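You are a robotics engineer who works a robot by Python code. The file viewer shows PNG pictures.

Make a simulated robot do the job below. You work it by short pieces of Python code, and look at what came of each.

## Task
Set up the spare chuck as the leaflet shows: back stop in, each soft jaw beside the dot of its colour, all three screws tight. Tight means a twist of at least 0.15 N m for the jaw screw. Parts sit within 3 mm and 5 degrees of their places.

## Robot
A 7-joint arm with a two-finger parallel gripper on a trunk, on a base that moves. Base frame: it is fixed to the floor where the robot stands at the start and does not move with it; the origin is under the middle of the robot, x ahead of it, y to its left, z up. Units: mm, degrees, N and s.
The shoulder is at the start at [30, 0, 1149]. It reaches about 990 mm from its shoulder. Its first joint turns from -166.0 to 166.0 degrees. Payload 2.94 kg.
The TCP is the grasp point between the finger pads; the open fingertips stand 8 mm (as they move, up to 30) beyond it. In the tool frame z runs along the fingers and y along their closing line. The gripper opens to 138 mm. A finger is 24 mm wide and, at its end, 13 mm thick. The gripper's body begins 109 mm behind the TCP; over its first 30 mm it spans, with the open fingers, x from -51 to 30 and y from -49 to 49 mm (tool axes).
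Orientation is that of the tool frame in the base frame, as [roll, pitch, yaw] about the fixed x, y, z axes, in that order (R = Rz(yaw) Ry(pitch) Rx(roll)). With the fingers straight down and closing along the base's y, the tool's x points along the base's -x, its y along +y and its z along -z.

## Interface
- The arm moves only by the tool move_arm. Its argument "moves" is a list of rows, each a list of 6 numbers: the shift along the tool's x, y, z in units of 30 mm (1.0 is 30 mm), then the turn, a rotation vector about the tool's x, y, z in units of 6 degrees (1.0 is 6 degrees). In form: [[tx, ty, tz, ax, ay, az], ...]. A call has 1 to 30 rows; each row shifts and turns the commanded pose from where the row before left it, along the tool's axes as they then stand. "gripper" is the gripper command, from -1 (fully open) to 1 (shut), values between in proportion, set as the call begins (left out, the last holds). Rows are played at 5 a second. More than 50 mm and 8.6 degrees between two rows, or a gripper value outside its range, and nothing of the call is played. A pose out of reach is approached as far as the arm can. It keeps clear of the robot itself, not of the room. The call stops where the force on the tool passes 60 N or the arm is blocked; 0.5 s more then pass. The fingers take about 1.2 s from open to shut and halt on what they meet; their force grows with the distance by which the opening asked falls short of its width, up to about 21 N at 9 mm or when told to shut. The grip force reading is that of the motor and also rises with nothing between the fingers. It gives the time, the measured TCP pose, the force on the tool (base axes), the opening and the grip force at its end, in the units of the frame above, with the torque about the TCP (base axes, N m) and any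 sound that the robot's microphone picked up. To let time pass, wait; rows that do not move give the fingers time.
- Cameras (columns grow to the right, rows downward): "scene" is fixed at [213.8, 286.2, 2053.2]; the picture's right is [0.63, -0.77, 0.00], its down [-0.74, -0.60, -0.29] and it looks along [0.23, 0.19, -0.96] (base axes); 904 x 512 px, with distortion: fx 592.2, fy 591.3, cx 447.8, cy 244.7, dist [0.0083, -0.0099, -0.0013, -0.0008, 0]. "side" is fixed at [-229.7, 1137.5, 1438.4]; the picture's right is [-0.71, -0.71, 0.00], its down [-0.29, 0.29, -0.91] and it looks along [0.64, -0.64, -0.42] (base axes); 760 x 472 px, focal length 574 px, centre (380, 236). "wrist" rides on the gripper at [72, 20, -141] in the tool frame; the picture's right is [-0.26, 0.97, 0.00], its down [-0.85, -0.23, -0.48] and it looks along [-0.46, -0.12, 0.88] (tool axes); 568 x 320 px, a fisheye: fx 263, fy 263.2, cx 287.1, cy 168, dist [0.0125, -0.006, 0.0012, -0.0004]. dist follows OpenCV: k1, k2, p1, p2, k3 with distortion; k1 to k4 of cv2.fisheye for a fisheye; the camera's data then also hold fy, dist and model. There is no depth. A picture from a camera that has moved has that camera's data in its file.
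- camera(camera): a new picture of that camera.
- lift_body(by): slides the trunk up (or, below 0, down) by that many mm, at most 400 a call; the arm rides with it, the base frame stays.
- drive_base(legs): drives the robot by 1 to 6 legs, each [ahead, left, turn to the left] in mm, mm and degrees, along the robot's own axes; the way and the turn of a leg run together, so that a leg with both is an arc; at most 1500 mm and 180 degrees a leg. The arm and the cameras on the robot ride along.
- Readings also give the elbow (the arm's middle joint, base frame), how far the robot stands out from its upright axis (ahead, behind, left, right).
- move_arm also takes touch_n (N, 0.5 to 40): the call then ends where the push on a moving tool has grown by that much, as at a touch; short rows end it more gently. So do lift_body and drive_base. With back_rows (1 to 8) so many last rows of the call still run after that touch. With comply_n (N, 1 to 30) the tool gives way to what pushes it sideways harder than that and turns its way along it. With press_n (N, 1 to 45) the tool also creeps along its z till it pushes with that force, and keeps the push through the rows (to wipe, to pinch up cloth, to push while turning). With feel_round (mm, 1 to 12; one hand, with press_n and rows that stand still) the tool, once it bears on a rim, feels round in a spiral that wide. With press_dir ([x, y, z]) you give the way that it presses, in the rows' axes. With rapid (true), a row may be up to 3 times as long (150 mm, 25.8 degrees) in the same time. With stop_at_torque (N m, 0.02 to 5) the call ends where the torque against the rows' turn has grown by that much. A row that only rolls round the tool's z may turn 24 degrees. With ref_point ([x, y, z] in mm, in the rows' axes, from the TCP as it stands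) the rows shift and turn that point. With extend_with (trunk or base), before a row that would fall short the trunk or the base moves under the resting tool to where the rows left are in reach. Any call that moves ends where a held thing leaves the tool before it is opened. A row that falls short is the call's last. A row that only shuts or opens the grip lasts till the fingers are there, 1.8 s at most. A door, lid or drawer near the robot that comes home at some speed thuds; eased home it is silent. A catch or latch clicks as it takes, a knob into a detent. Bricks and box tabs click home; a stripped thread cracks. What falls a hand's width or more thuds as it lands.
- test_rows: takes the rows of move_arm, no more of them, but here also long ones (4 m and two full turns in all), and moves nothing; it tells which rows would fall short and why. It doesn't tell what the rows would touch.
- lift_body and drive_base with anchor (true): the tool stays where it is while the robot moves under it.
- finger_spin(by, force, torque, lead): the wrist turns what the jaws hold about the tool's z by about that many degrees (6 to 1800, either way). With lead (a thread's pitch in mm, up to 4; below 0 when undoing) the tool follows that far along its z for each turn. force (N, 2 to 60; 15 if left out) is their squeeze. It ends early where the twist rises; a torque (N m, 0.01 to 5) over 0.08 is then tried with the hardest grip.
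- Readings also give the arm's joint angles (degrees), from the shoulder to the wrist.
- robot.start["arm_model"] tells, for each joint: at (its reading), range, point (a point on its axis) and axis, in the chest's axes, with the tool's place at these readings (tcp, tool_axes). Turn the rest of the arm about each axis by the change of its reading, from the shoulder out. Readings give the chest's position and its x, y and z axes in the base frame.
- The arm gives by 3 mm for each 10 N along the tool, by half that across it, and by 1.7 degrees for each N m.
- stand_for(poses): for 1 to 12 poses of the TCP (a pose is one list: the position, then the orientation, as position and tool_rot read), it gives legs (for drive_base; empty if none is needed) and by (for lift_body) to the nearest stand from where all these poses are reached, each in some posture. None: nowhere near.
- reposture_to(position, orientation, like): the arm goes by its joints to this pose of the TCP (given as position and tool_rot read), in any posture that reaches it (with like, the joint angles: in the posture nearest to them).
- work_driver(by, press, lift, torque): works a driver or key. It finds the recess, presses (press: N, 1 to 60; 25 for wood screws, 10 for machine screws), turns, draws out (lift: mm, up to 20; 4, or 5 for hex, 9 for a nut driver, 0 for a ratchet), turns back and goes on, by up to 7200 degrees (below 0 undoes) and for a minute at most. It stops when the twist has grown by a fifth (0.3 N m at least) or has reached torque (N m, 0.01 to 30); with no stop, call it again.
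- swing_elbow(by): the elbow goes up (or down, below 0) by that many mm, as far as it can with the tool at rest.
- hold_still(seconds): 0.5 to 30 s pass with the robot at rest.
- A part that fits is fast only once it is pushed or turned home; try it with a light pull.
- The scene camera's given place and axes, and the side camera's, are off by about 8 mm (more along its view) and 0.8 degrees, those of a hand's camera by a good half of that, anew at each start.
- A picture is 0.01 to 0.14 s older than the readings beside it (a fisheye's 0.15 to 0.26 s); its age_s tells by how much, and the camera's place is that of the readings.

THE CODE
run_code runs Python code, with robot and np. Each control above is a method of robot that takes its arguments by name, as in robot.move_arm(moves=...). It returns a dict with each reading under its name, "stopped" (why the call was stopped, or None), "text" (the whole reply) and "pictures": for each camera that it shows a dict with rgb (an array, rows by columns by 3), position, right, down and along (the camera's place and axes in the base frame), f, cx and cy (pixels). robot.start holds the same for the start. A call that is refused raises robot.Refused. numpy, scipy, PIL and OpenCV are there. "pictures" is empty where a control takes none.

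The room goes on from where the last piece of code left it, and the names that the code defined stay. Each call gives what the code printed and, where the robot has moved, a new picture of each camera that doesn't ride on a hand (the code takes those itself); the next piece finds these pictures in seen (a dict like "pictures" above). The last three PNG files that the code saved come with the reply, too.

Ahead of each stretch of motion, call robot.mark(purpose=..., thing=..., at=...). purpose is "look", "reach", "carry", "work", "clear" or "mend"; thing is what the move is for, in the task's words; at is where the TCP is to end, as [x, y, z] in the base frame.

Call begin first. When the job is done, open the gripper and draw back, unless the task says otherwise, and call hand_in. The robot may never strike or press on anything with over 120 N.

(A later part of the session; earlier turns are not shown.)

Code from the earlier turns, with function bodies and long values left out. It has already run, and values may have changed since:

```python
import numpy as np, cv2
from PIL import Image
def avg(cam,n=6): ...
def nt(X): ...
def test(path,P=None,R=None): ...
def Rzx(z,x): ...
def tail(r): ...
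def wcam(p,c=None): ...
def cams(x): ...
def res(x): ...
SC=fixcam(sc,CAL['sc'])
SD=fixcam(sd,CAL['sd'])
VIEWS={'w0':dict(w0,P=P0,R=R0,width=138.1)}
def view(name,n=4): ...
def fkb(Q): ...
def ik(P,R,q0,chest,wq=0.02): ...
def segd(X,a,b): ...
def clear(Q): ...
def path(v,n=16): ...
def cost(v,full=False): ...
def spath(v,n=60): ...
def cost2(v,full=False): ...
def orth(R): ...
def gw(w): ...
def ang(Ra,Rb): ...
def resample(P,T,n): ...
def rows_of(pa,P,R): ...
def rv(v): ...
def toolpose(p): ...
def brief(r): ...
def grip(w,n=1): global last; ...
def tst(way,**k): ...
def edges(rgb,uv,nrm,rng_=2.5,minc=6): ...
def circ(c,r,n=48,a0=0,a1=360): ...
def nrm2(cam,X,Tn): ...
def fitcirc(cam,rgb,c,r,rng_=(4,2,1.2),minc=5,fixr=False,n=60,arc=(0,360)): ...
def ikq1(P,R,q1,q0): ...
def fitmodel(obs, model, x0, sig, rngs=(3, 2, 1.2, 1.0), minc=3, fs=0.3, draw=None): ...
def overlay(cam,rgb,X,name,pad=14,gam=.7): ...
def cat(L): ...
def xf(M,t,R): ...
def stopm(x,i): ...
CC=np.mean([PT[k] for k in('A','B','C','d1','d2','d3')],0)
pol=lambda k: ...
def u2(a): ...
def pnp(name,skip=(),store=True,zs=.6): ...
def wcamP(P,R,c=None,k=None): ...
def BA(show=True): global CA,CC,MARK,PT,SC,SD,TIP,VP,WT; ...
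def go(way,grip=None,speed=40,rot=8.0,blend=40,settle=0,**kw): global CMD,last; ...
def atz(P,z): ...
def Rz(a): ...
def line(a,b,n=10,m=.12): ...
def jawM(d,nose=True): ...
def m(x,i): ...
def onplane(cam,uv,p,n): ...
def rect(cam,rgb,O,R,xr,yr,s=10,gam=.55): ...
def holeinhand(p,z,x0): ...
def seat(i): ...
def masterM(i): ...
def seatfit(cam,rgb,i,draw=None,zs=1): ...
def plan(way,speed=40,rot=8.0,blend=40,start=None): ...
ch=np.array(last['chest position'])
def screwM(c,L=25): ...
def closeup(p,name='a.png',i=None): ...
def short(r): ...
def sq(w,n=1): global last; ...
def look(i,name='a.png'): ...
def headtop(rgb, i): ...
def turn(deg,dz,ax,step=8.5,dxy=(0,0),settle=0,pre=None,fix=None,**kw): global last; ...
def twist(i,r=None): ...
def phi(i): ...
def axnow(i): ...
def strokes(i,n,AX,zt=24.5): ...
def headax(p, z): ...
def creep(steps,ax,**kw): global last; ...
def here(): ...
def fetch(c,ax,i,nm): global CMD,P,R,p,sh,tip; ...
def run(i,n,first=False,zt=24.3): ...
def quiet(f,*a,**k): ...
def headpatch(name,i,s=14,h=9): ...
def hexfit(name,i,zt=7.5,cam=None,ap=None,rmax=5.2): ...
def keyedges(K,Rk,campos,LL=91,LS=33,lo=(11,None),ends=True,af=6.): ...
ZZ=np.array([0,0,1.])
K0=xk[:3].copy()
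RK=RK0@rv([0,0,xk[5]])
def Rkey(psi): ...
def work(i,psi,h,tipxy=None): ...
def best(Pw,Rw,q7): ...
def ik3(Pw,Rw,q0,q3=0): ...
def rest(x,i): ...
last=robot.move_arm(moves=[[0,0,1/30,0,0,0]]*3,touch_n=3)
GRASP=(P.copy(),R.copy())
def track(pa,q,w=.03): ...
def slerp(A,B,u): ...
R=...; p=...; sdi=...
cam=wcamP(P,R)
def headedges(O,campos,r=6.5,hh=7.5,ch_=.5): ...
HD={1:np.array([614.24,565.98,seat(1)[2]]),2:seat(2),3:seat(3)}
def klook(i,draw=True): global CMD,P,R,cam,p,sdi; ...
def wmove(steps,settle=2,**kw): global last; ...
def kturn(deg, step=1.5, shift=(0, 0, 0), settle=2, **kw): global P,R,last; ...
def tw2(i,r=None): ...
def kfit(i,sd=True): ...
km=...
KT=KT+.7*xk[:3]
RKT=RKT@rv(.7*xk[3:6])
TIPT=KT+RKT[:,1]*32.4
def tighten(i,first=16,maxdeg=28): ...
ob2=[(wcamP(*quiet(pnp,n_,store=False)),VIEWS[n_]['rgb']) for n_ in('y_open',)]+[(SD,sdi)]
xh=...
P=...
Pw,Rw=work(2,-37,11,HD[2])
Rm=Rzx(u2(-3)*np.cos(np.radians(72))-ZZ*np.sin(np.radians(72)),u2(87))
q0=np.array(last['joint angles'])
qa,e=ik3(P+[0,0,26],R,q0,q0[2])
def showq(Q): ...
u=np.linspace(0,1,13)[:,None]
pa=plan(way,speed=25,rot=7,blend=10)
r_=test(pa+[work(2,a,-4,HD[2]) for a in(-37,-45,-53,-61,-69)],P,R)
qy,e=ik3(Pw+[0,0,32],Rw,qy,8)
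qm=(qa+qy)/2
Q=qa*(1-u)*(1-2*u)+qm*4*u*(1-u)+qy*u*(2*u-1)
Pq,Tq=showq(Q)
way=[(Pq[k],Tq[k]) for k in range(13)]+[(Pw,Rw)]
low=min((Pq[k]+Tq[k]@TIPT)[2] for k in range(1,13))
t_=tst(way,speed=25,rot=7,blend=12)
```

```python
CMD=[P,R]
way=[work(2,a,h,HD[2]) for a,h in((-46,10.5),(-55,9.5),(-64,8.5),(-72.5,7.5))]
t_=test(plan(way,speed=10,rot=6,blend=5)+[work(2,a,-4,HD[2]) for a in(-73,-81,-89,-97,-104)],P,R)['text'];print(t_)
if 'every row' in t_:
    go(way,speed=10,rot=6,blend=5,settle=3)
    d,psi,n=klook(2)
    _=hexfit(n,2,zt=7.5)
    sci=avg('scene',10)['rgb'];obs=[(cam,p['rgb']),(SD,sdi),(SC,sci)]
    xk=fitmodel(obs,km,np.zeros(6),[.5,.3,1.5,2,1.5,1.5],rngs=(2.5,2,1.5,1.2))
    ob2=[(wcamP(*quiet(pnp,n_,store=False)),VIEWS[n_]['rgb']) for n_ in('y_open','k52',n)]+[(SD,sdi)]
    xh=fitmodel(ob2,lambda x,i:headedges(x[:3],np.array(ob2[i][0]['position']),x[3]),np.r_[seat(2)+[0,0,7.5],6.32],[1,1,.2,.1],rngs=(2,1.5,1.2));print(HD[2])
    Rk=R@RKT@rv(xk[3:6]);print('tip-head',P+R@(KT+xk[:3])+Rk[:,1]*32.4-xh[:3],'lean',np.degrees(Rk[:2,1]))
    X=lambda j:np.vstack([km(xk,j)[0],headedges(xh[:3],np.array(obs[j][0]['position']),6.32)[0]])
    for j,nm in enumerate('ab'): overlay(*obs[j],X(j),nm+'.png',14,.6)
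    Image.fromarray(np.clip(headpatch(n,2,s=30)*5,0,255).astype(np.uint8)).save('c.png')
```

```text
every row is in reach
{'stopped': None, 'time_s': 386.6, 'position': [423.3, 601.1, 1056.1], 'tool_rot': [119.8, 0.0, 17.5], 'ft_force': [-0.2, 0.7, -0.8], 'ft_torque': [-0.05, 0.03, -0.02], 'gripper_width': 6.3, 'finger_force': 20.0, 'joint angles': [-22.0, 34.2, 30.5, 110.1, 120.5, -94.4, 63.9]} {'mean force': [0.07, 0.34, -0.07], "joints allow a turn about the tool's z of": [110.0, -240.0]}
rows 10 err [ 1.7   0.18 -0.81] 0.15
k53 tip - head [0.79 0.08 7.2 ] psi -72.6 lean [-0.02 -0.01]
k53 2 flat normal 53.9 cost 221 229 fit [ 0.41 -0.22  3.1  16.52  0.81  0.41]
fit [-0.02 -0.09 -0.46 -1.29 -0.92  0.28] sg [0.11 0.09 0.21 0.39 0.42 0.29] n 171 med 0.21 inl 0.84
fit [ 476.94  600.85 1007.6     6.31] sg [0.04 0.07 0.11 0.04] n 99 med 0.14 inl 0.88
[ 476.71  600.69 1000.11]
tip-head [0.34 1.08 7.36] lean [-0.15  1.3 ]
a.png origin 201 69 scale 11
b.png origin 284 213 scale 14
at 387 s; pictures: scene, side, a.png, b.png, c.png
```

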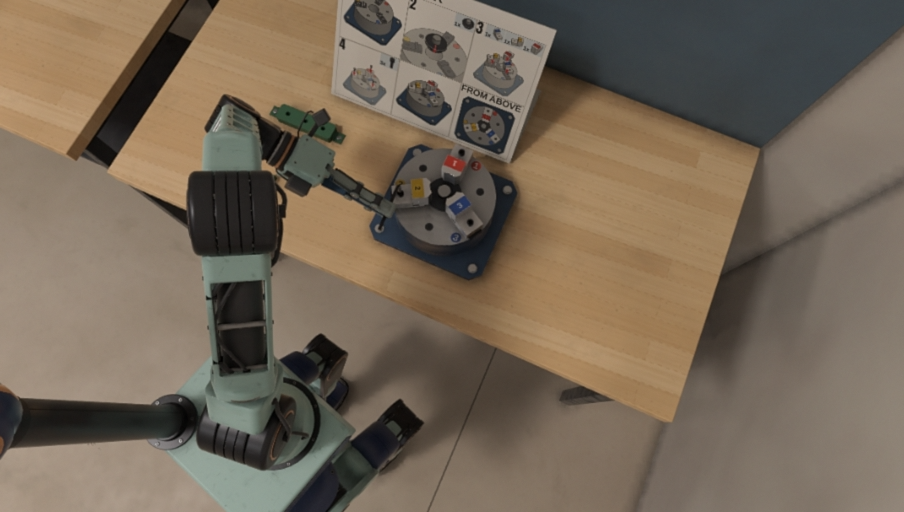

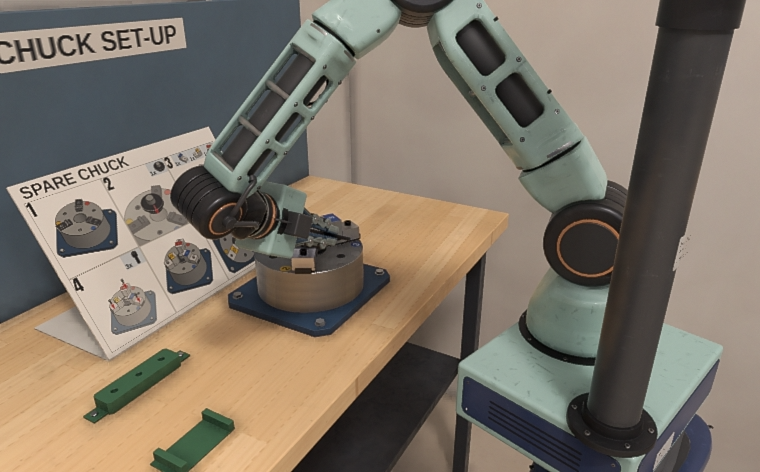

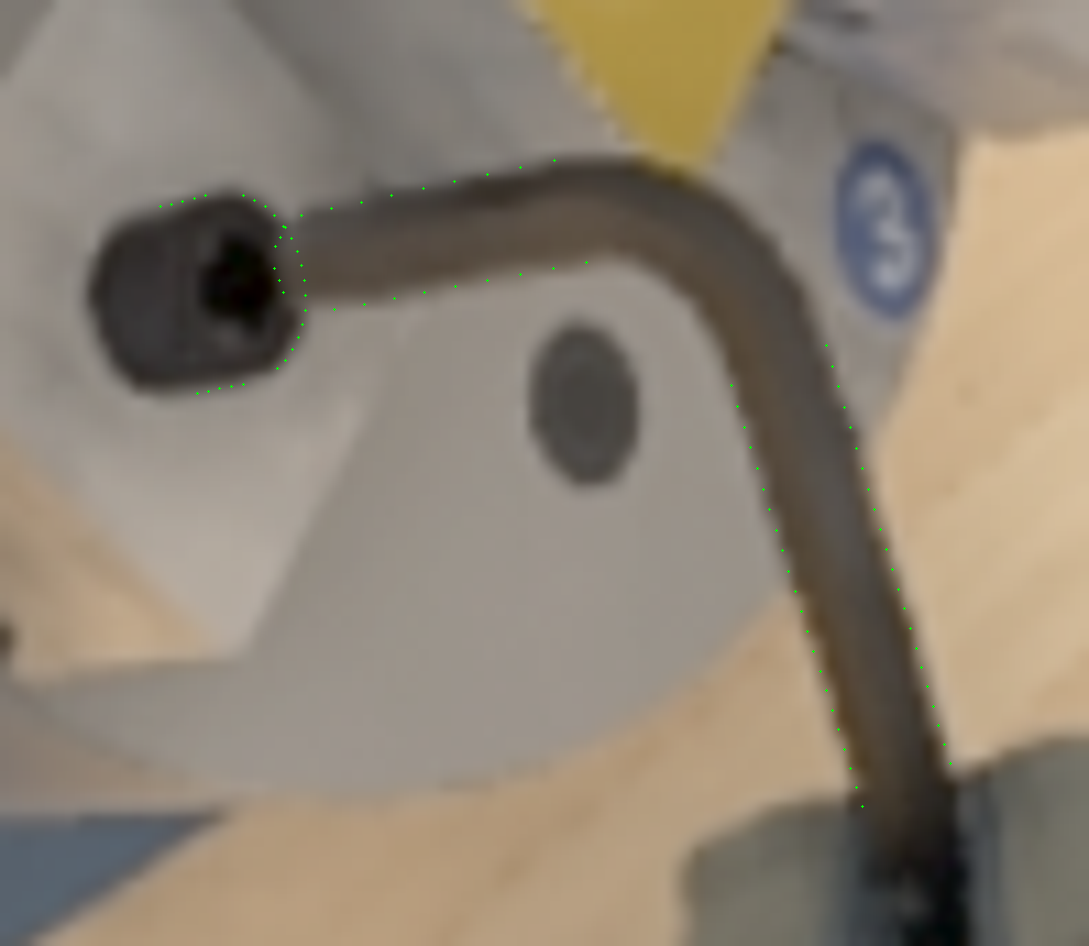

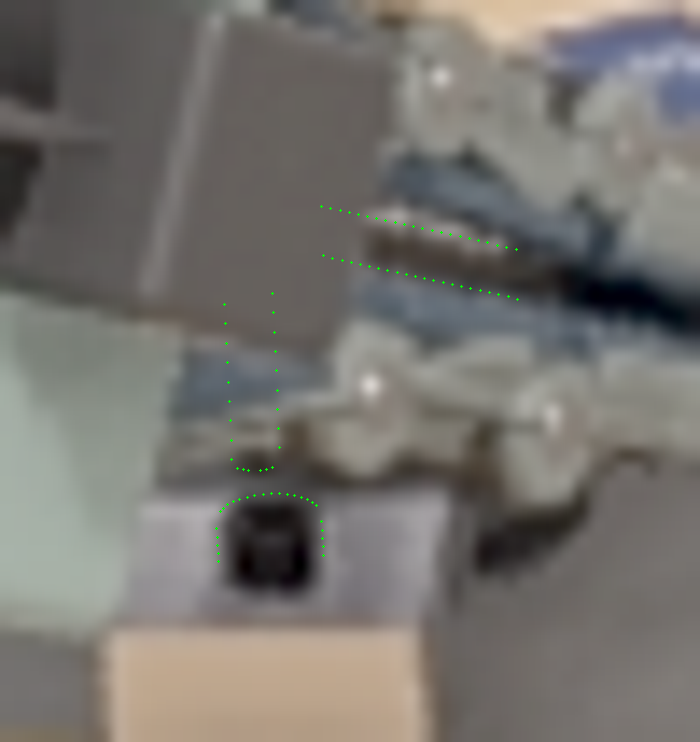

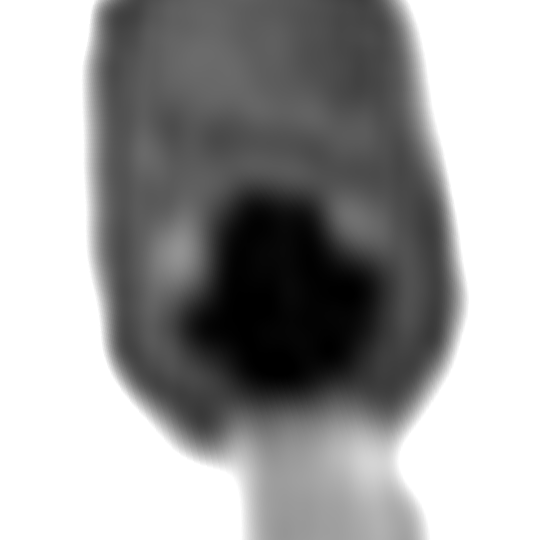

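```python
HD[2]=atz(xh[:3],seat(2)[2])
obs=[(cam,VIEWS['k52']['rgb']),(SC,sci)]
G=np.array([0,KT[1],KT[2]])
def kp(x):
    Q=rv([x[3],x[4],0]);return G+x[:3]+Q@(KT-G),Q@RKT
def km2(x,j):
    K,Rk=kp(x);K=P+R@K;Rk=R@Rk
    if j==0: return keyedges(K,Rk,cam['position'],91,32.4,lo=(11,38),af=5.52)
    A=keyedges(K,Rk,SC['position'],91,32.4,lo=(11,34),af=5.52,ends=False);B=keyedges(K,Rk,SC['position'],91,32.4,lo=(68,88),af=5.52,ends=False)
    return np.vstack([A[0][:44:2],B[0][:44:2]]),np.vstack([A[1][:44:2],B[1][:44:2]])
xk=fitmodel(obs,km2,np.zeros(5),[.3,.1,.4,.5,1.],rngs=(2,1.5,1.2),draw=['a.png','b.png'])
K_,R_=kp(xk);print('tip change in base',R@(K_+R_[:,1]*32.4-TIPT))
```

```text
fit [-0.24  0.05  0.58 -0.08  1.77] sg [0.06 0.04 0.11 0.27 0.21] n 105 med 0.16 inl 0.91
a.png origin 212 69 scale 12
b.png origin 364 174 scale 14
tip change in base [-0.03  0.87  0.56]
at 387 s; pictures: a.png, b.png
```

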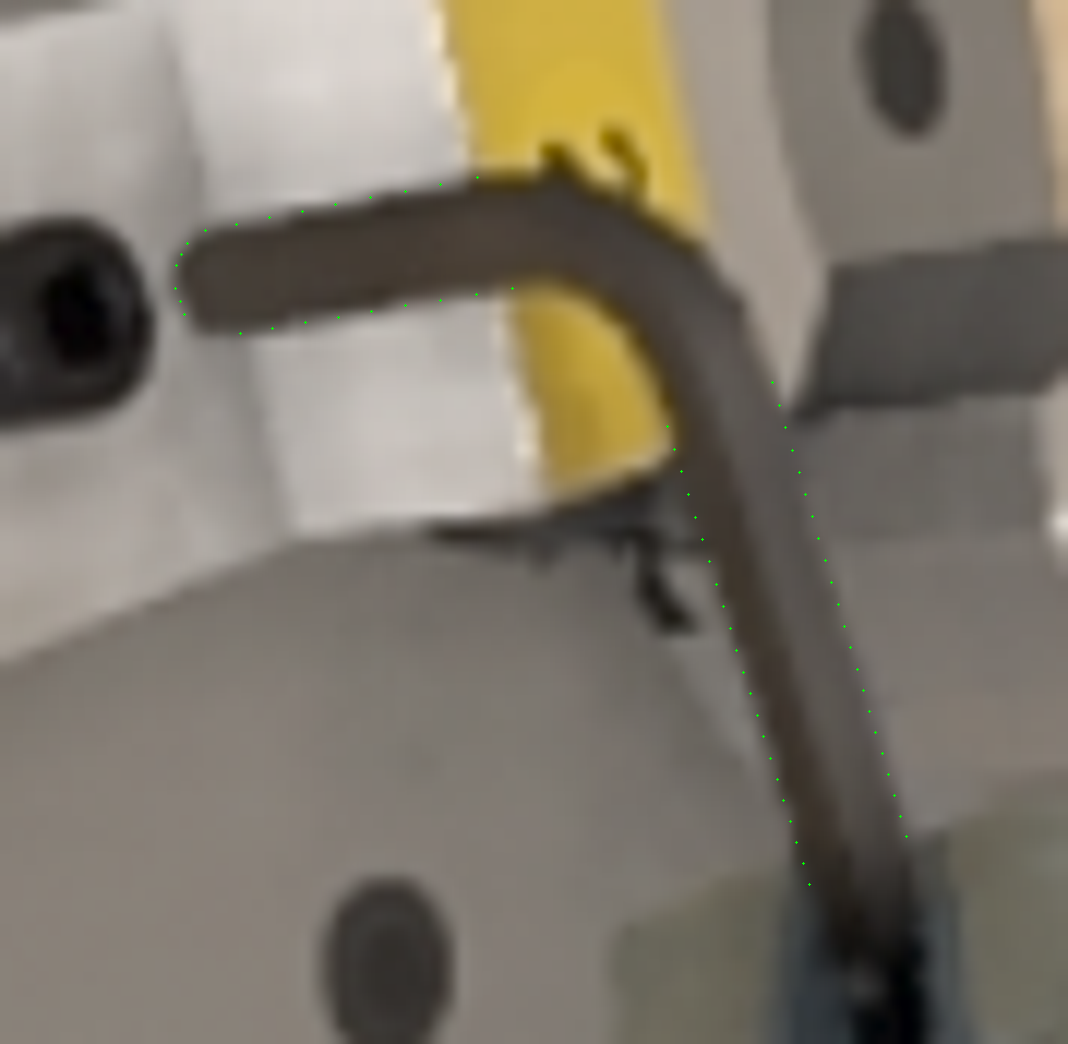

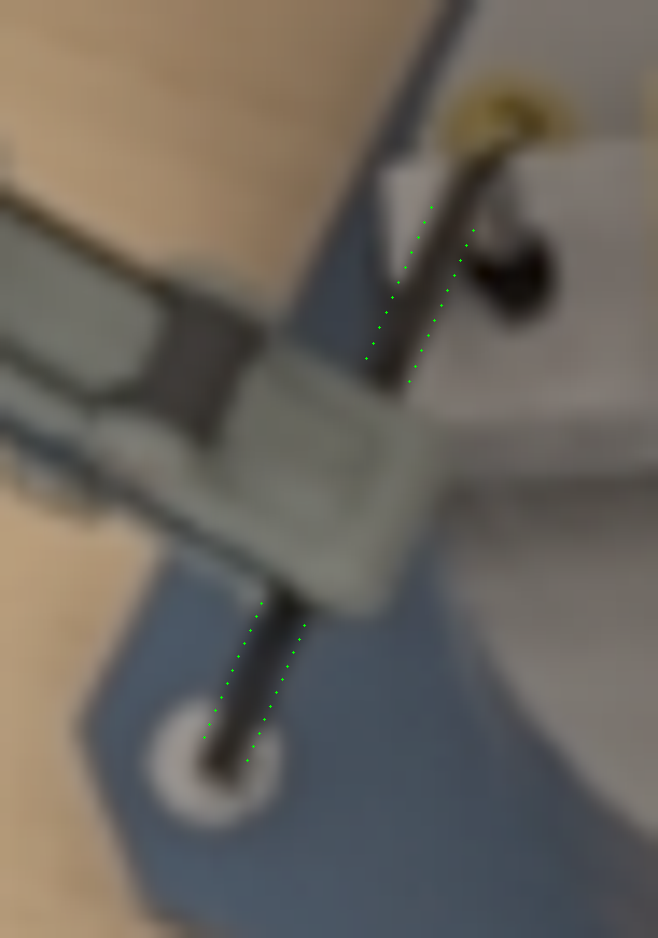

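```python
KT,RKT=kp(.7*xk);TIPT=KT+RKT[:,1]*32.4
CMD=[P,R]
go([work(2,-72.5,4.5,HD[2]),work(2,-72.5,2,HD[2])],speed=3,blend=1,settle=2)
d,psi,n=klook(2)
if np.linalg.norm(d[:2])<1.6 and d[2]>.8:
    robot.mark(purpose='work',thing='jaw screw',at=[float(v) for v in work(2,-95,-4,HD[2])[0]])
    dz=(d[2]+4.2-.6)/8
    wmove([[-d[0]*.9,-d[1]*.9,-.6]]+[[0,0,-dz]]*8,touch_n=2.5)
    d,psi,n=klook(2)
```

```text
{'stopped': None, 'time_s': 387.7, 'position': [421.9, 601.6, 1051.4], 'tool_rot': [119.6, 0.6, 16.4], 'ft_force': [0.9, -0.4, -0.1], 'ft_torque': [-0.02, -0.03, 0.0], 'gripper_width': 6.3, 'finger_force': 20.3, 'joint angles': [-22.3, 35.4, 30.1, 109.2, 121.0, -95.0, 64.1]} {'mean force': [0.04, 0.2, -0.48], "joints allow a turn about the tool's z of": [110.0, -240.0]}
rows 5 err [-0.39 -0.   -0.2 ] 0.36
k54 tip - head [ 0.03 -0.22  2.54] psi -72.6 lean [ 0.16 -0.31]
390.1 [423.1, 601.1, 1045.4] yaw 16.4 F [-0.13, -0.14, -0.56] T [-0.03, 0.02, 0.0] w 6.3 20.4 | None {}
k55 tip - head [ 0.15 -0.17 -3.94] psi -72.5 lean [ 0.15 -0.25]
at 390 s; pictures: scene, side, w.png, a.png, b.png
```

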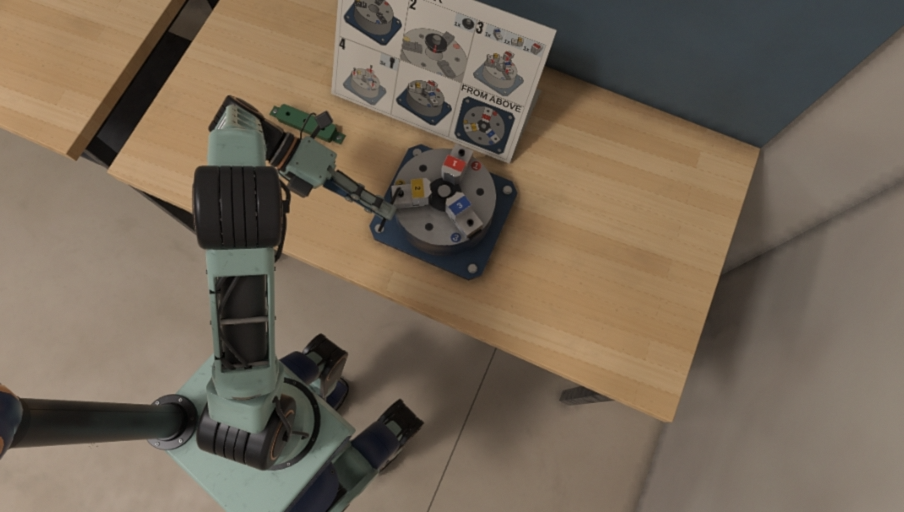

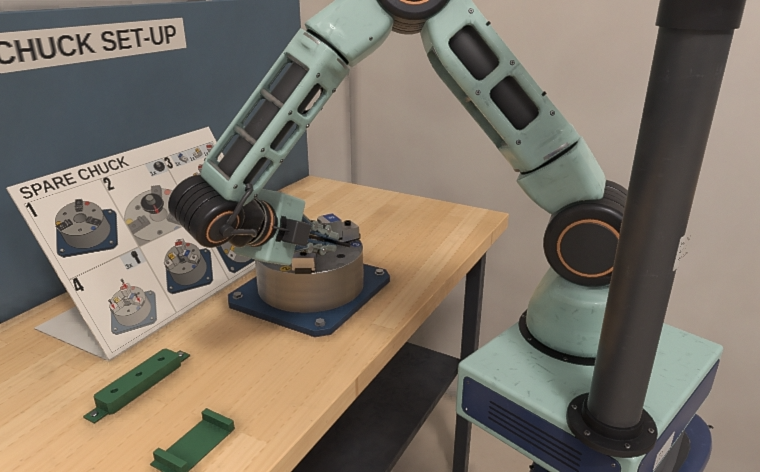

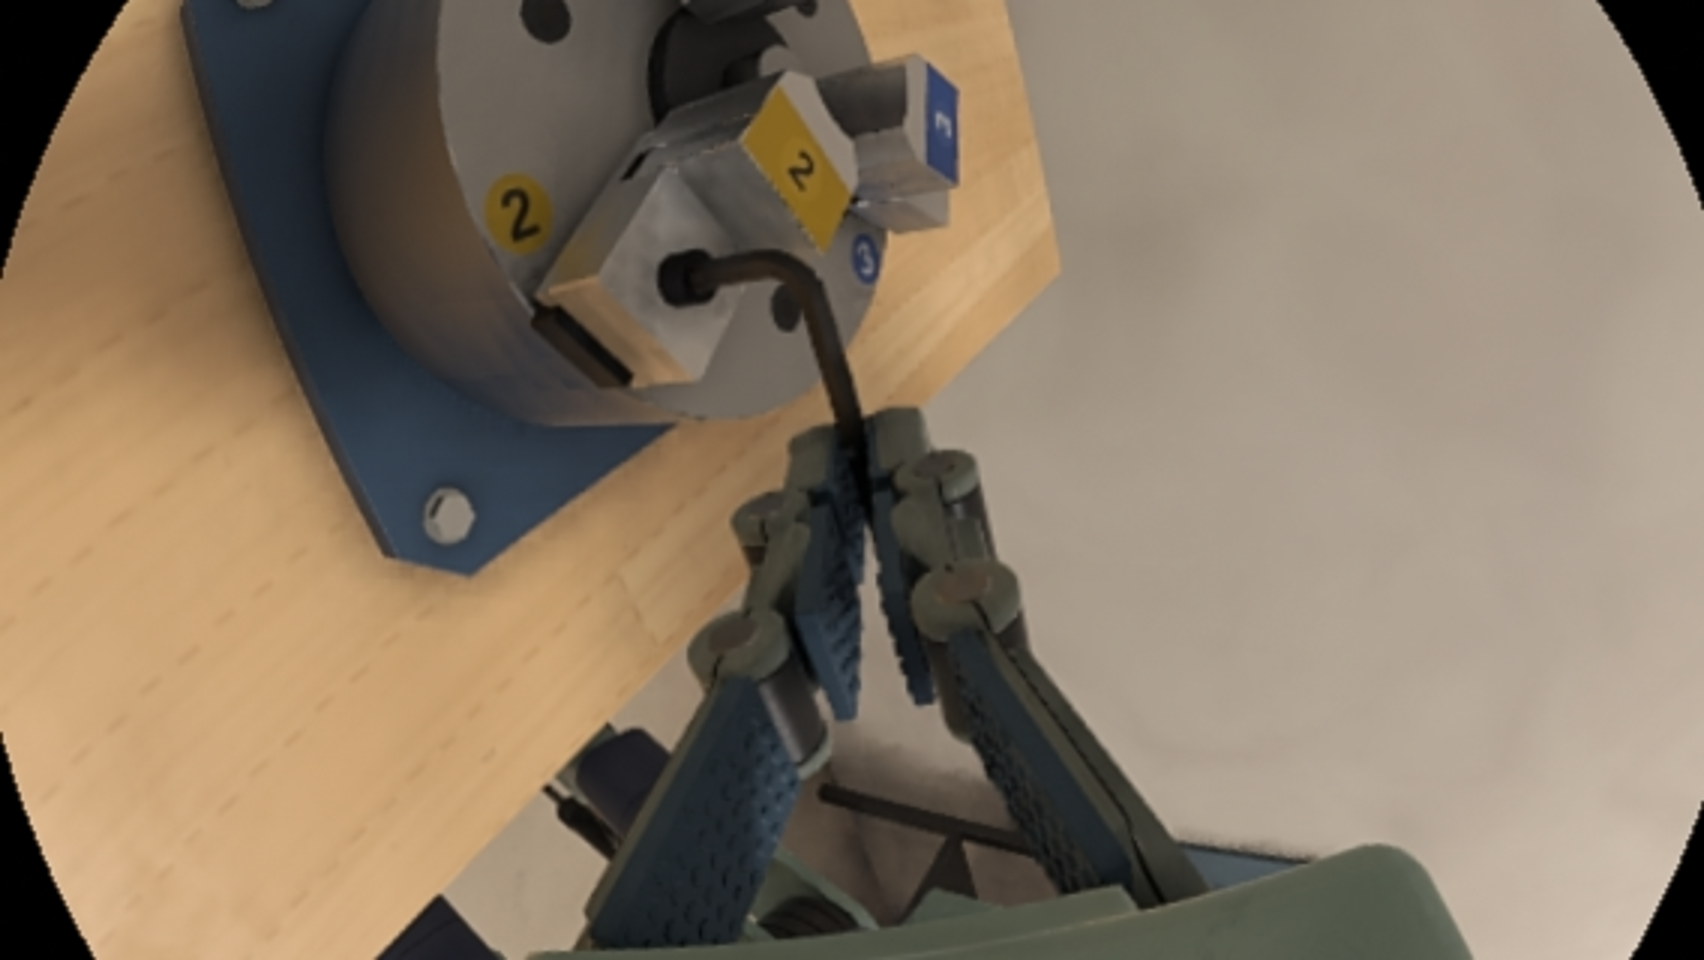

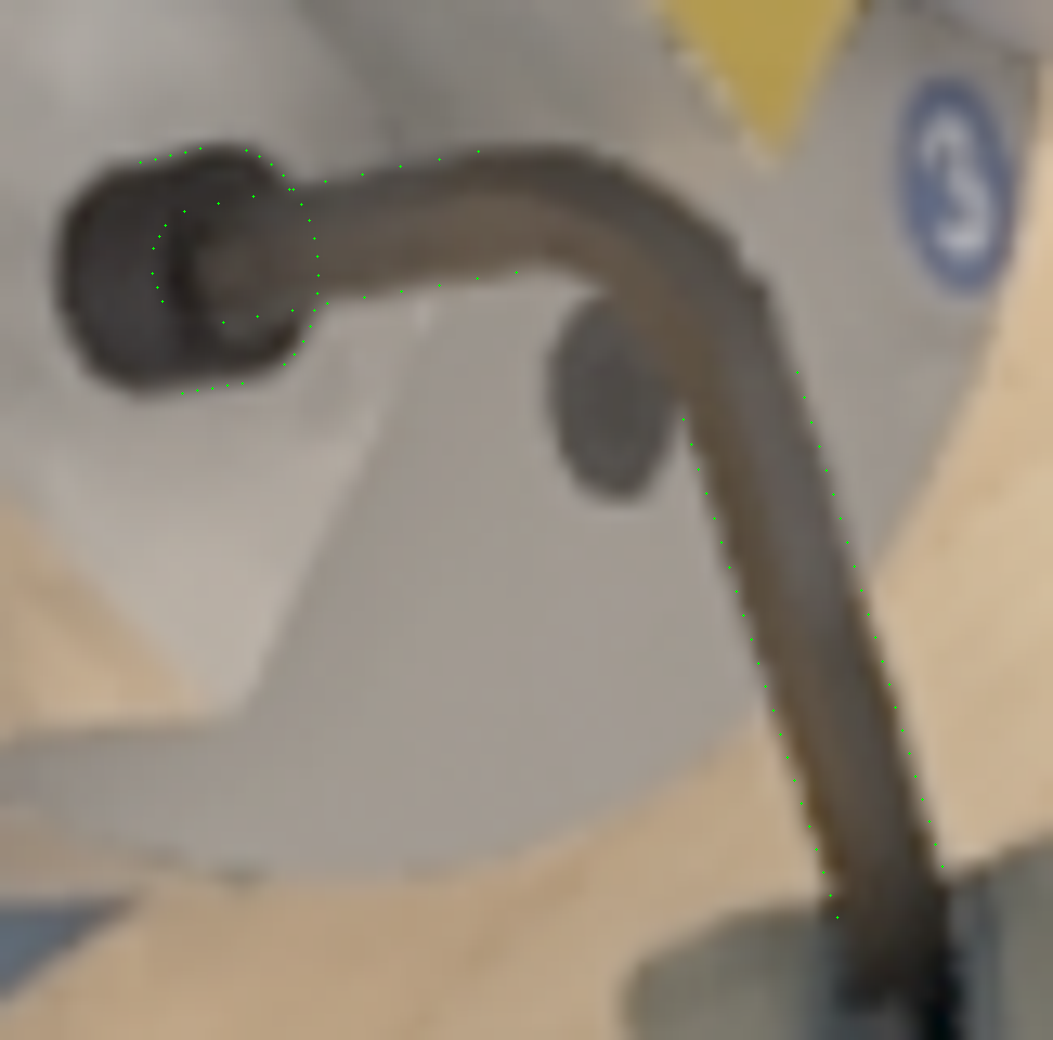

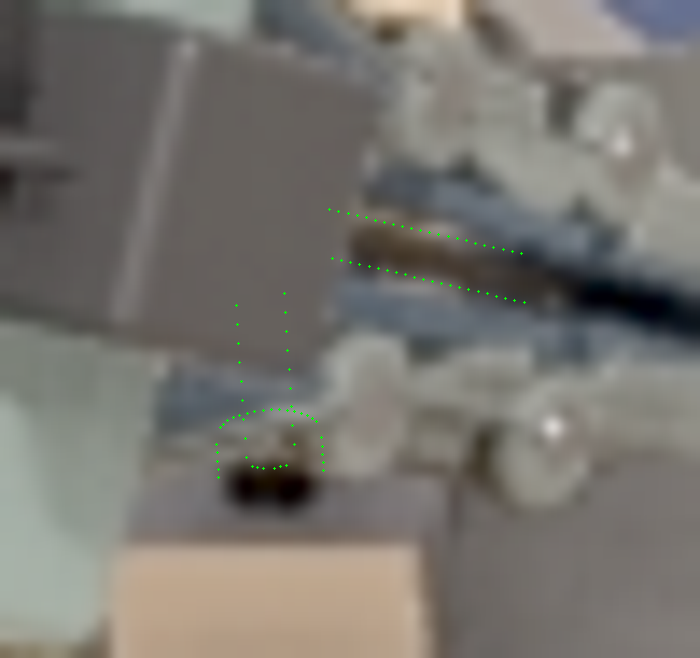

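```python
kturn(19,step=1.4,shift=(0,0,-.6),settle=2,stop_at_torque=.3);M=tw2(2)
print('moment',M,'F',last['ft_force'],last['joint angles'],last.get('sound'))
d,psi,n=klook(2)
if not last['stopped'] and M[2]<.29 and np.linalg.norm(last['ft_force'])<10:
    tighten(2,first=float(np.clip((.35-M[2])/.02,3,7)),maxdeg=7)
```

```text
395.0 [423.8, 618.9, 1044.7] yaw -2.6 F [-0.5, -2.78, 2.99] T [-0.09, 0.11, 0.22] w 6.3 19.7 | None {}
moment [0.08 0.28 0.37] F [-0.8, -2.6, 3.9] [-23.7, 44.6, 26.3, 91.8, 130.8, -105.1, 67.6] None
k56 tip - head [ 0.16 -0.57 -4.54] psi -91.5 lean [ 0.04 -0.31]
at 395 s; pictures: scene, side, w.png, a.png, b.png
```

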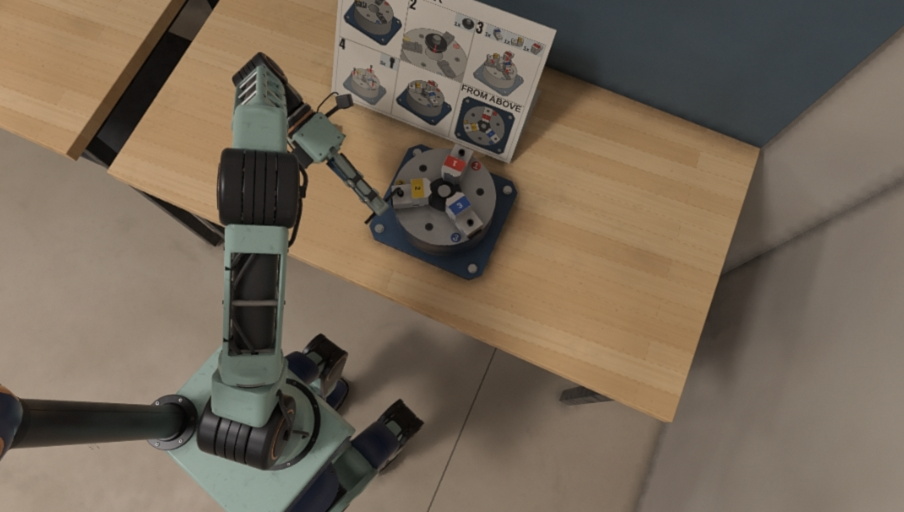

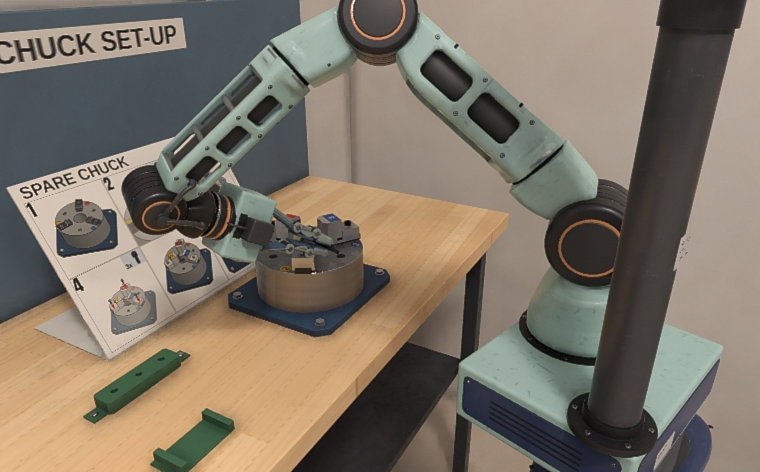

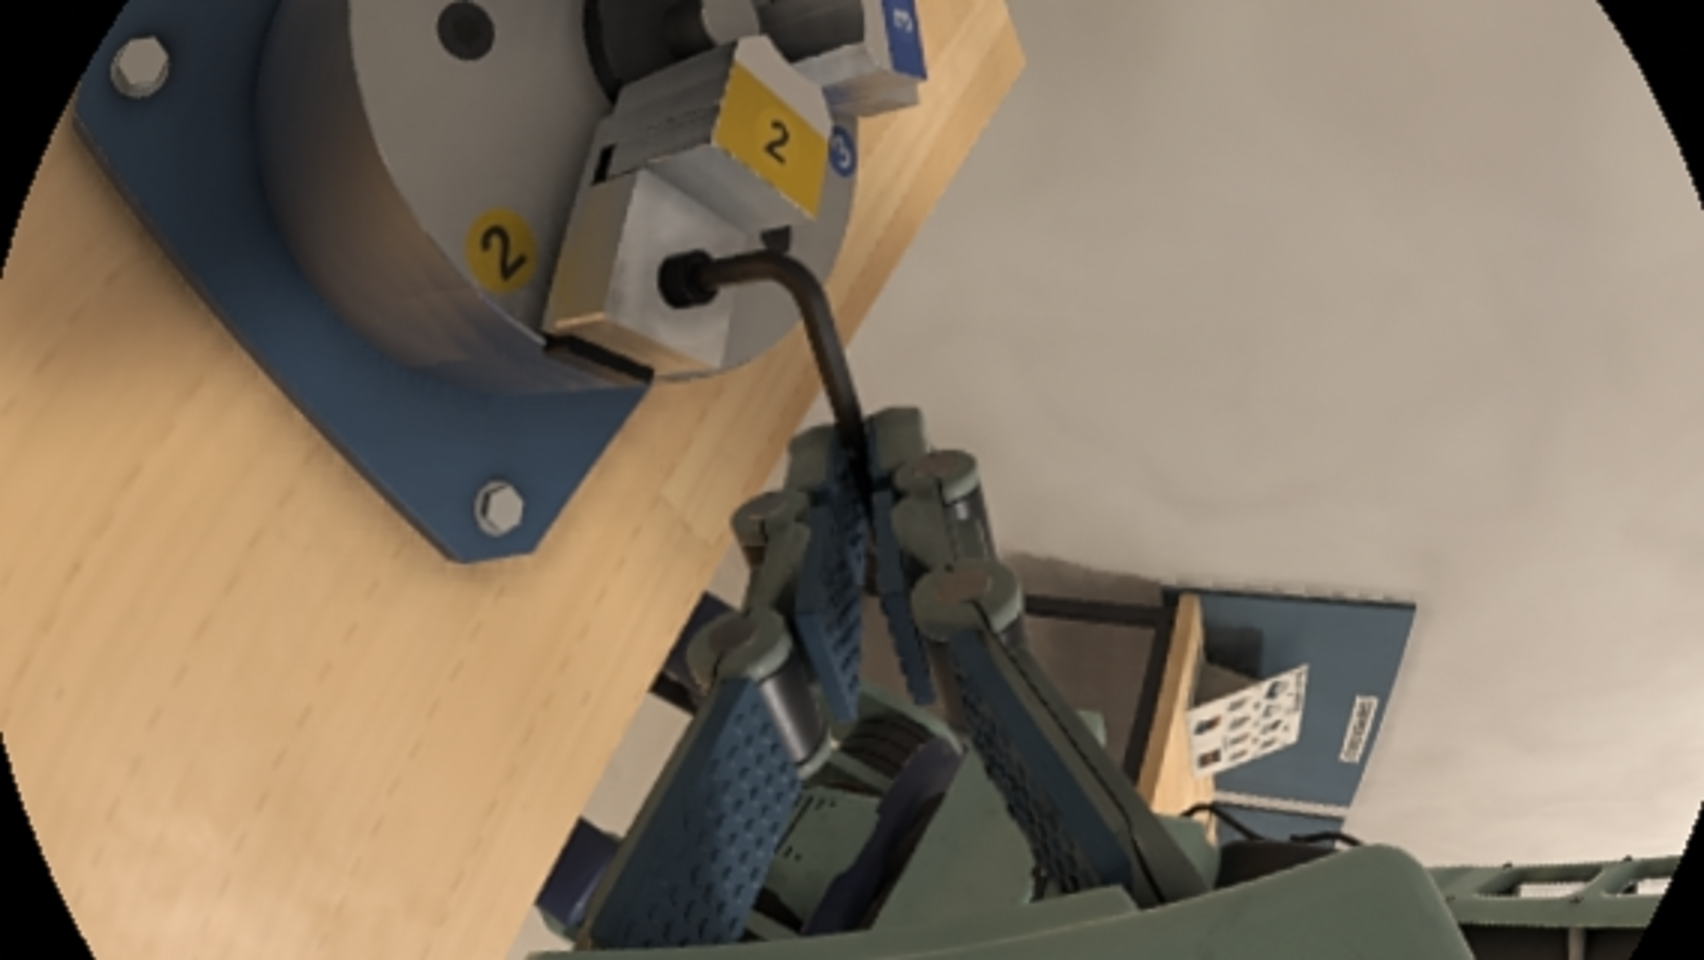

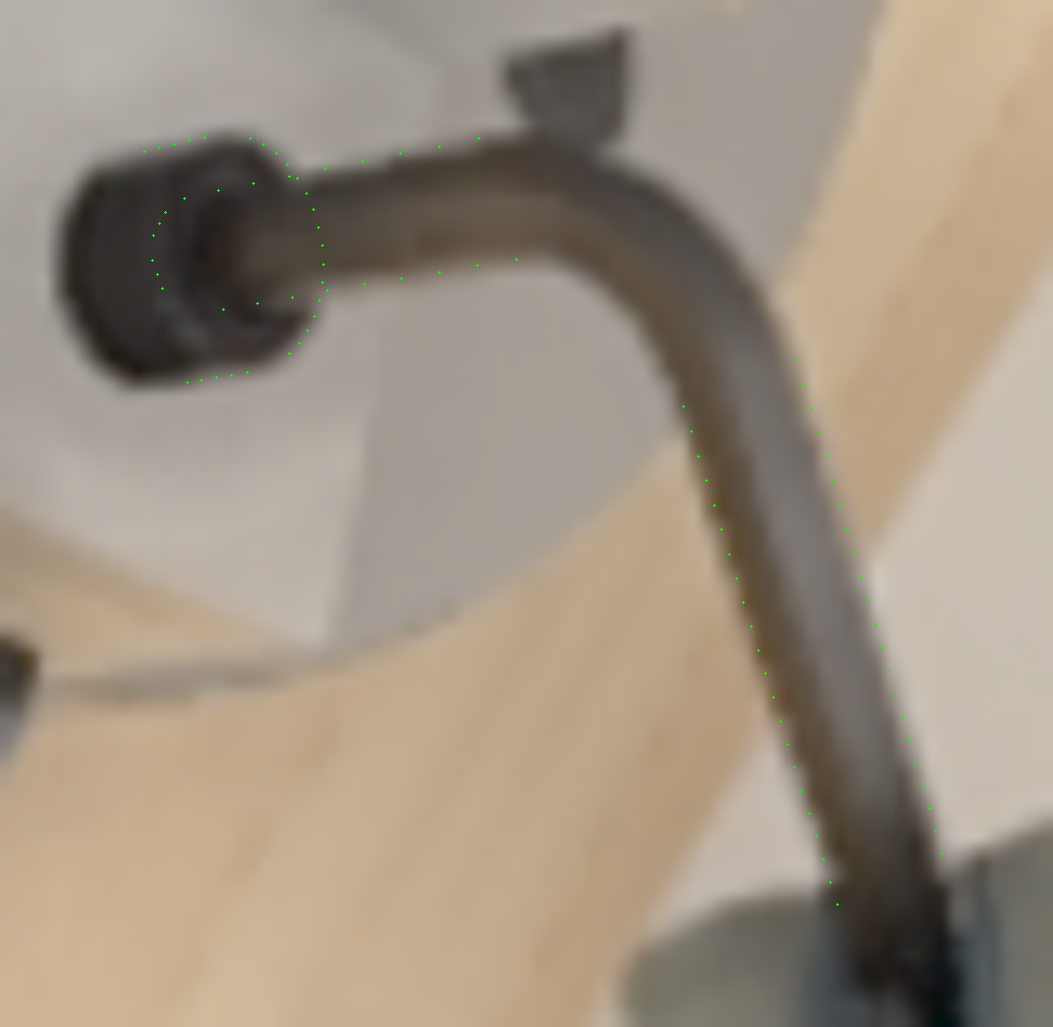

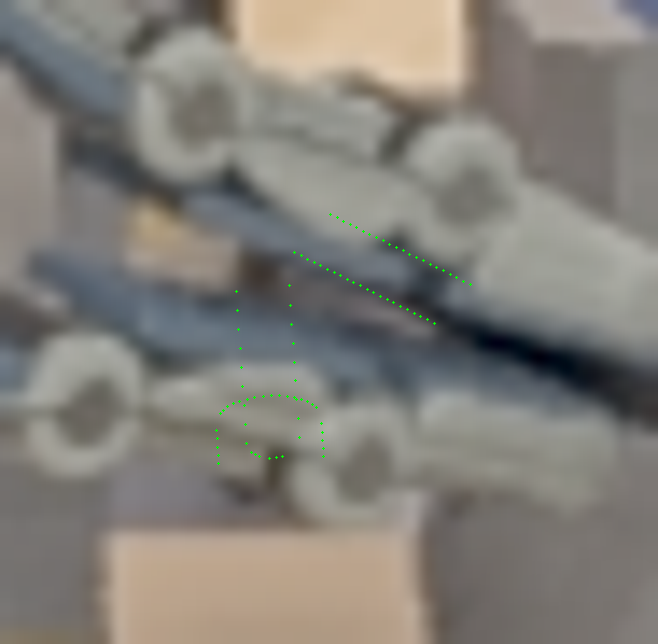

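```python
robot.mark(purpose='clear',thing='jaw screw',at=[float(v) for v in P+[0,0,12]])
kturn(-3.8,step=1.9,settle=0);print(tw2(2))
if np.linalg.norm(last['ft_force'])<5:
    wmove([[0,0,1.5],[0,0,2.5],[0,0,4]],settle=0,touch_n=7);P=P+[0,0,8]
print(last['text'])
Rp=RK@RKT.T;Pp=K0-Rp@KT;print(Pp,GRASP[0],ang(Rp,GRASP[1]))
Ph=Pp+[0,0,30]
q0=np.array(last['joint angles']);qa,e=ik3(P+[0,0,40],R,q0,q0[2])
for g in ([-64,22,10,125,-64,32,22],[-60,22,10,125,116,-32,-158]):
    qh,e=ik3(Ph,Rp,g,15);print();_=showq(qa+u*(qh-qa))
CMD=[P,R];way=[(P+[0,0,26],R),(Ph+[0,0,25],Rp),(Ph,Rp)]
print(tst(way,speed=25,rot=7,blend=20));track(plan(way,speed=25,rot=7,blend=20),q0)
```

```text
395.7 [423.7, 616.3, 1045.2] yaw 1.1 F [-0.3, -2.3, -0.1] T [-0.05, 0.02, -0.06] w 6.3 20.8 | None {}
[0.04 0.   0.07]
396.7 [424.4, 615.4, 1051.8] yaw 1.2 F [0.1, 0.7, -0.2] T [0.0, 0.0, 0.05] w 6.3 20.5 | None {}
time_s: 396.7
position: [424.4, 615.4, 1051.8]
tool_rot: [119.6, 0.8, 1.2]
ft_force: [0.1, 0.7, -0.2]
ft_torque: [0.0, 0.0, 0.05]
gripper_width: 6.3
finger_force: 20.5
joint angles: [-23.6, 42.2, 27.0, 95.0, 129.2, -103.7, 66.2]
elbow: [270.8, 612.2, 1397.3]
joints allow a turn about the tool's z of: [120.0, -240.0]
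trunk travel left (down, up): [-369.0, 85.0]
robot x, y, heading: [1.6, 495.1, -0.3]
stands out: [516.0, 283.0, 413.0, 283.0]
chest position: [4.3, 492.0, 1148.8]
chest axes: [[1.0, -0.0025, 0.0], [0.0025, 1.0, 0.0], [0.0, 0.0, 1.0]]
[305.95 902.78 915.44] [306.75 903.75 915.03] 1.2640965818317176

[ -23.   38.   27.   94.  130. -106.   62.] 151 [ 574.  480. 1093.] [ 0.01 -0.87 -0.49] x [ 1.    0.02 -0.01] low 1051.0 r 81.0
[-26.  37.  26.  97. 113. -95.  59.] 146 [ 658.  487. 1094.] [ 0.39 -0.79 -0.47] x [0.92 0.36 0.15] low 1061.0 r 75.0
[-29.  36.  25.  99.  96. -84.  56.] 140 [ 736.  530. 1110.] [ 0.7  -0.59 -0.4 ] x [0.7  0.68 0.23] low 1084.0 r 127.0
[-31.  35.  24. 102.  79. -72.  53.] 135 [ 793.  605. 1131.] [ 0.91 -0.29 -0.3 ] x [0.36 0.91 0.22] low 1106.0 r 222.0
[-34.  34.  23. 104.  63. -61.  50.] 130 [ 815.  702. 1144.] [ 0.97  0.06 -0.24] x [-0.04  0.99  0.11] low 1115.0 r 324.0
[-37.  33.  22. 107.  46. -49.  47.] 125 [ 798.  803. 1142.] [ 0.89  0.4  -0.23] x [-0.42  0.91 -0.06] low 1104.0 r 420.0
[-39.  32.  21. 109.  29. -38.  44.] 120 [ 748.  889. 1121.] [ 0.7   0.64 -0.3 ] x [-0.71  0.65 -0.27] low 1071.0 r 501.0
[-42.  31.  20. 111.  12. -27.  41.] 115 [ 678.  943. 1081.] [ 0.48  0.77 -0.43] x [-0.85  0.28 -0.45] low 1021.0 r 558.0
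[-45.  30.  19. 114.  -5. -15.  38.] 110 [ 605.  958. 1032.] [ 0.28  0.76 -0.59] x [-0.82 -0.14 -0.56] low 966.0 r 585.0
[-47.  29.  18. 116. -21.  -4.  35.] 105 [546. 936. 984.] [ 0.16  0.63 -0.76] x [-0.62 -0.53 -0.58] low 919.0 r 551.0
[-50.  28.  17. 119. -38.   8.  32.] 101 [514. 889. 948.] [ 0.17  0.45 -0.88] x [-0.33 -0.82 -0.48] low 892.0 r 489.0
[-53.  27.  16. 121. -55.  19.  29.] 91 [513. 833. 934.] [ 0.28  0.27 -0.92] x [ 0.   -0.96 -0.28] low 894.0 r 420.0
[-55.  25.  15. 124. -72.  30.  25.] 80 [536. 788. 945.] [ 0.47  0.16 -0.87] x [ 0.28 -0.96 -0.02] low 914.0 r 365.0

[ -23.   38.   27.   94.  130. -106.   62.] 151 [ 574.  480. 1093.] [ 0.01 -0.87 -0.49] x [ 1.    0.02 -0.01] low 1051.0 r 81.0
[ -26.   37.   26.   97.  128. -100.   44.] 146 [ 586.  495. 1076.] [ 0.12 -0.83 -0.54] x [ 0.93  0.29 -0.24] low 1022.0 r 104.0
[-29.  36.  25.  99. 126. -94.  26.] 140 [ 598.  514. 1060.] [ 0.23 -0.78 -0.58] x [ 0.73  0.53 -0.43] low 998.0 r 117.0
[-31.  35.  24. 102. 124. -87.   8.] 135 [ 608.  535. 1045.] [ 0.32 -0.72 -0.62] x [ 0.43  0.69 -0.58] low 979.0 r 134.0
[-34.  34.  23. 104. 123. -81. -10.] 130 [ 616.  559. 1032.] [ 0.4  -0.64 -0.65] x [ 0.07  0.73 -0.67] low 964.0 r 146.0
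[-37.  33.  22. 107. 121. -75. -28.] 125 [ 620.  585. 1018.] [ 0.47 -0.55 -0.69] x [-0.28  0.64 -0.71] low 953.0 r 167.0
[-39.  32.  21. 109. 119. -68. -46.] 120 [ 622.  613. 1006.] [ 0.53 -0.46 -0.72] x [-0.58  0.42 -0.7 ] low 946.0 r 200.0
[-42.  31.  20. 111. 117. -62. -64.] 115 [619. 643. 994.] [ 0.56 -0.35 -0.75] x [-0.77  0.1  -0.63] low 941.0 r 239.0
[-45.  30.  19. 114. 115. -56. -82.] 110 [612. 673. 983.] [ 0.58 -0.25 -0.77] x [-0.81 -0.26 -0.53] low 938.0 r 264.0
[ -47.   29.   18.  116.  114.  -49. -100.] 105 [600. 704. 973.] [ 0.58 -0.14 -0.8 ] x [-0.69 -0.6  -0.4 ] low 936.0 r 280.0
[ -50.   28.   17.  119.  112.  -43. -118.] 101 [584. 733. 963.] [ 0.57 -0.03 -0.82] x [-0.44 -0.86 -0.27] low 932.0 r 300.0
[ -53.   27.   16.  121.  110.  -37. -136.] 91 [562. 762. 954.] [ 0.53  0.06 -0.85] x [-0.09 -0.99 -0.13] low 922.0 r 329.0
[ -55.   25.   15.  124.  108.  -30. -155.] 80 [536. 788. 945.] [ 0.47  0.16 -0.87] x [ 0.28 -0.96 -0.02] low 914.0 r 365.0
every row is in reach
[ -25.   40.   24.   95.  130. -103.   64.] 151 tcp [ 574.  480. 1065.] z [ 0.01 -0.87 -0.49] low 1023.0 r 81.0 cam [ 700.  569. 1160.]
[ -27.   38.   22.   94.  134. -102.   65.] 146 tcp [ 572.  493. 1074.] z [-0.   -0.84 -0.54] low 1033.0 r 93.0 cam [ 697.  573. 1180.]
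[-29.  37.  20.  93. 139. -99.  69.] 141 tcp [ 570.  512. 1068.] z [-0.02 -0.79 -0.61] low 1029.0 r 109.0 cam [ 690.  576. 1188.]
[-31.  35.  18.  93. 143. -95.  73.] 137 tcp [ 567.  531. 1061.] z [-0.03 -0.74 -0.68] low 1024.0 r 126.0 cam [ 681.  580. 1194.]
[-33.  34.  16.  94. 147. -91.  78.] 133 tcp [ 565.  549. 1054.] z [-0.03 -0.68 -0.74] low 1019.0 r 142.0 cam [ 671.  583. 1199.]
[-35.  32.  14.  95. 150. -87.  82.] 128 tcp [ 563.  568. 1048.] z [-0.02 -0.61 -0.79] low 1015.0 r 159.0 cam [ 658.  586. 1202.]
[-36.  30.  13.  96. 153. -82.  87.] 124 tcp [ 561.  587. 1041.] z [-0.01 -0.54 -0.84] low 1010.0 r 177.0 cam [ 643.  589. 1203.]
[-38.  28.  12.  98. 156. -77.  91.] 120 tcp [ 558.  606. 1034.] z [ 0.01 -0.47 -0.88] low 1004.0 r 194.0 cam [ 628.  593. 1202.]
[-40.  26.  10. 101. 158. -72.  96.] 116 tcp [ 556.  625. 1028.] z [ 0.04 -0.4  -0.92] low 998.0 r 212.0 cam [ 610.  597. 1199.]
[-42.  24.   9. 103. 160. -66. 102.] 106 tcp [ 554.  644. 1021.] z [ 0.07 -0.32 -0.94] low 992.0 r 230.0 cam [ 592.  602. 1194.]
[-44.  23.   8. 106. 160. -60. 108.] 93 tcp [ 551.  663. 1015.] z [ 0.11 -0.25 -0.96] low 985.0 r 248.0 cam [ 573.  608. 1187.]
[-47.  21.   7. 109. 161. -54. 115.] 82 tcp [ 549.  682. 1008.] z [ 0.15 -0.18 -0.97] low 979.0 r 266.0 cam [ 553.  615. 1177.]
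[-50.  20.   6. 113. 160. -48. 122.] 71 tcp [ 547.  701. 1001.] z [ 0.2  -0.11 -0.97] low 973.0 r 284.0 cam [ 533.  623. 1165.]
[-54.  19.   4. 115. 157. -42. 132.] 61 tcp [544. 719. 995.] z [ 0.26 -0.04 -0.97] low 965.0 r 301.0 cam [ 512.  633. 1152.]
[-59.  19.   1. 118. 153. -36. 143.] 52 tcp [542. 738. 988.] z [ 0.31  0.02 -0.95] low 957.0 r 318.0 cam [ 492.  645. 1136.]
[-65.  19.  -3. 121. 146. -30. 158.] 43 tcp [540. 757. 981.] z [ 0.37  0.08 -0.92] low 950.0 r 336.0 cam [ 472.  658. 1119.]
[-73.  20.  -8. 122. 136. -26. 175.] 34 tcp [538. 776. 975.] z [ 0.43  0.13 -0.89] low 943.0 r 354.0 cam [ 453.  674. 1099.]
[-80.  24. -13. 124. 127. -22. 191.] 30 tcp [536. 788. 958.] z [ 0.47  0.16 -0.87] low 926.0 r 365.0 cam [ 441.  685. 1074.]
[-80.  25. -14. 124. 124. -21. 194.] 35 tcp [536. 788. 945.] z [ 0.47  0.16 -0.87] low 914.0 r 365.0 cam [ 441.  685. 1061.]
at 397 s; pictures: scene, side
```

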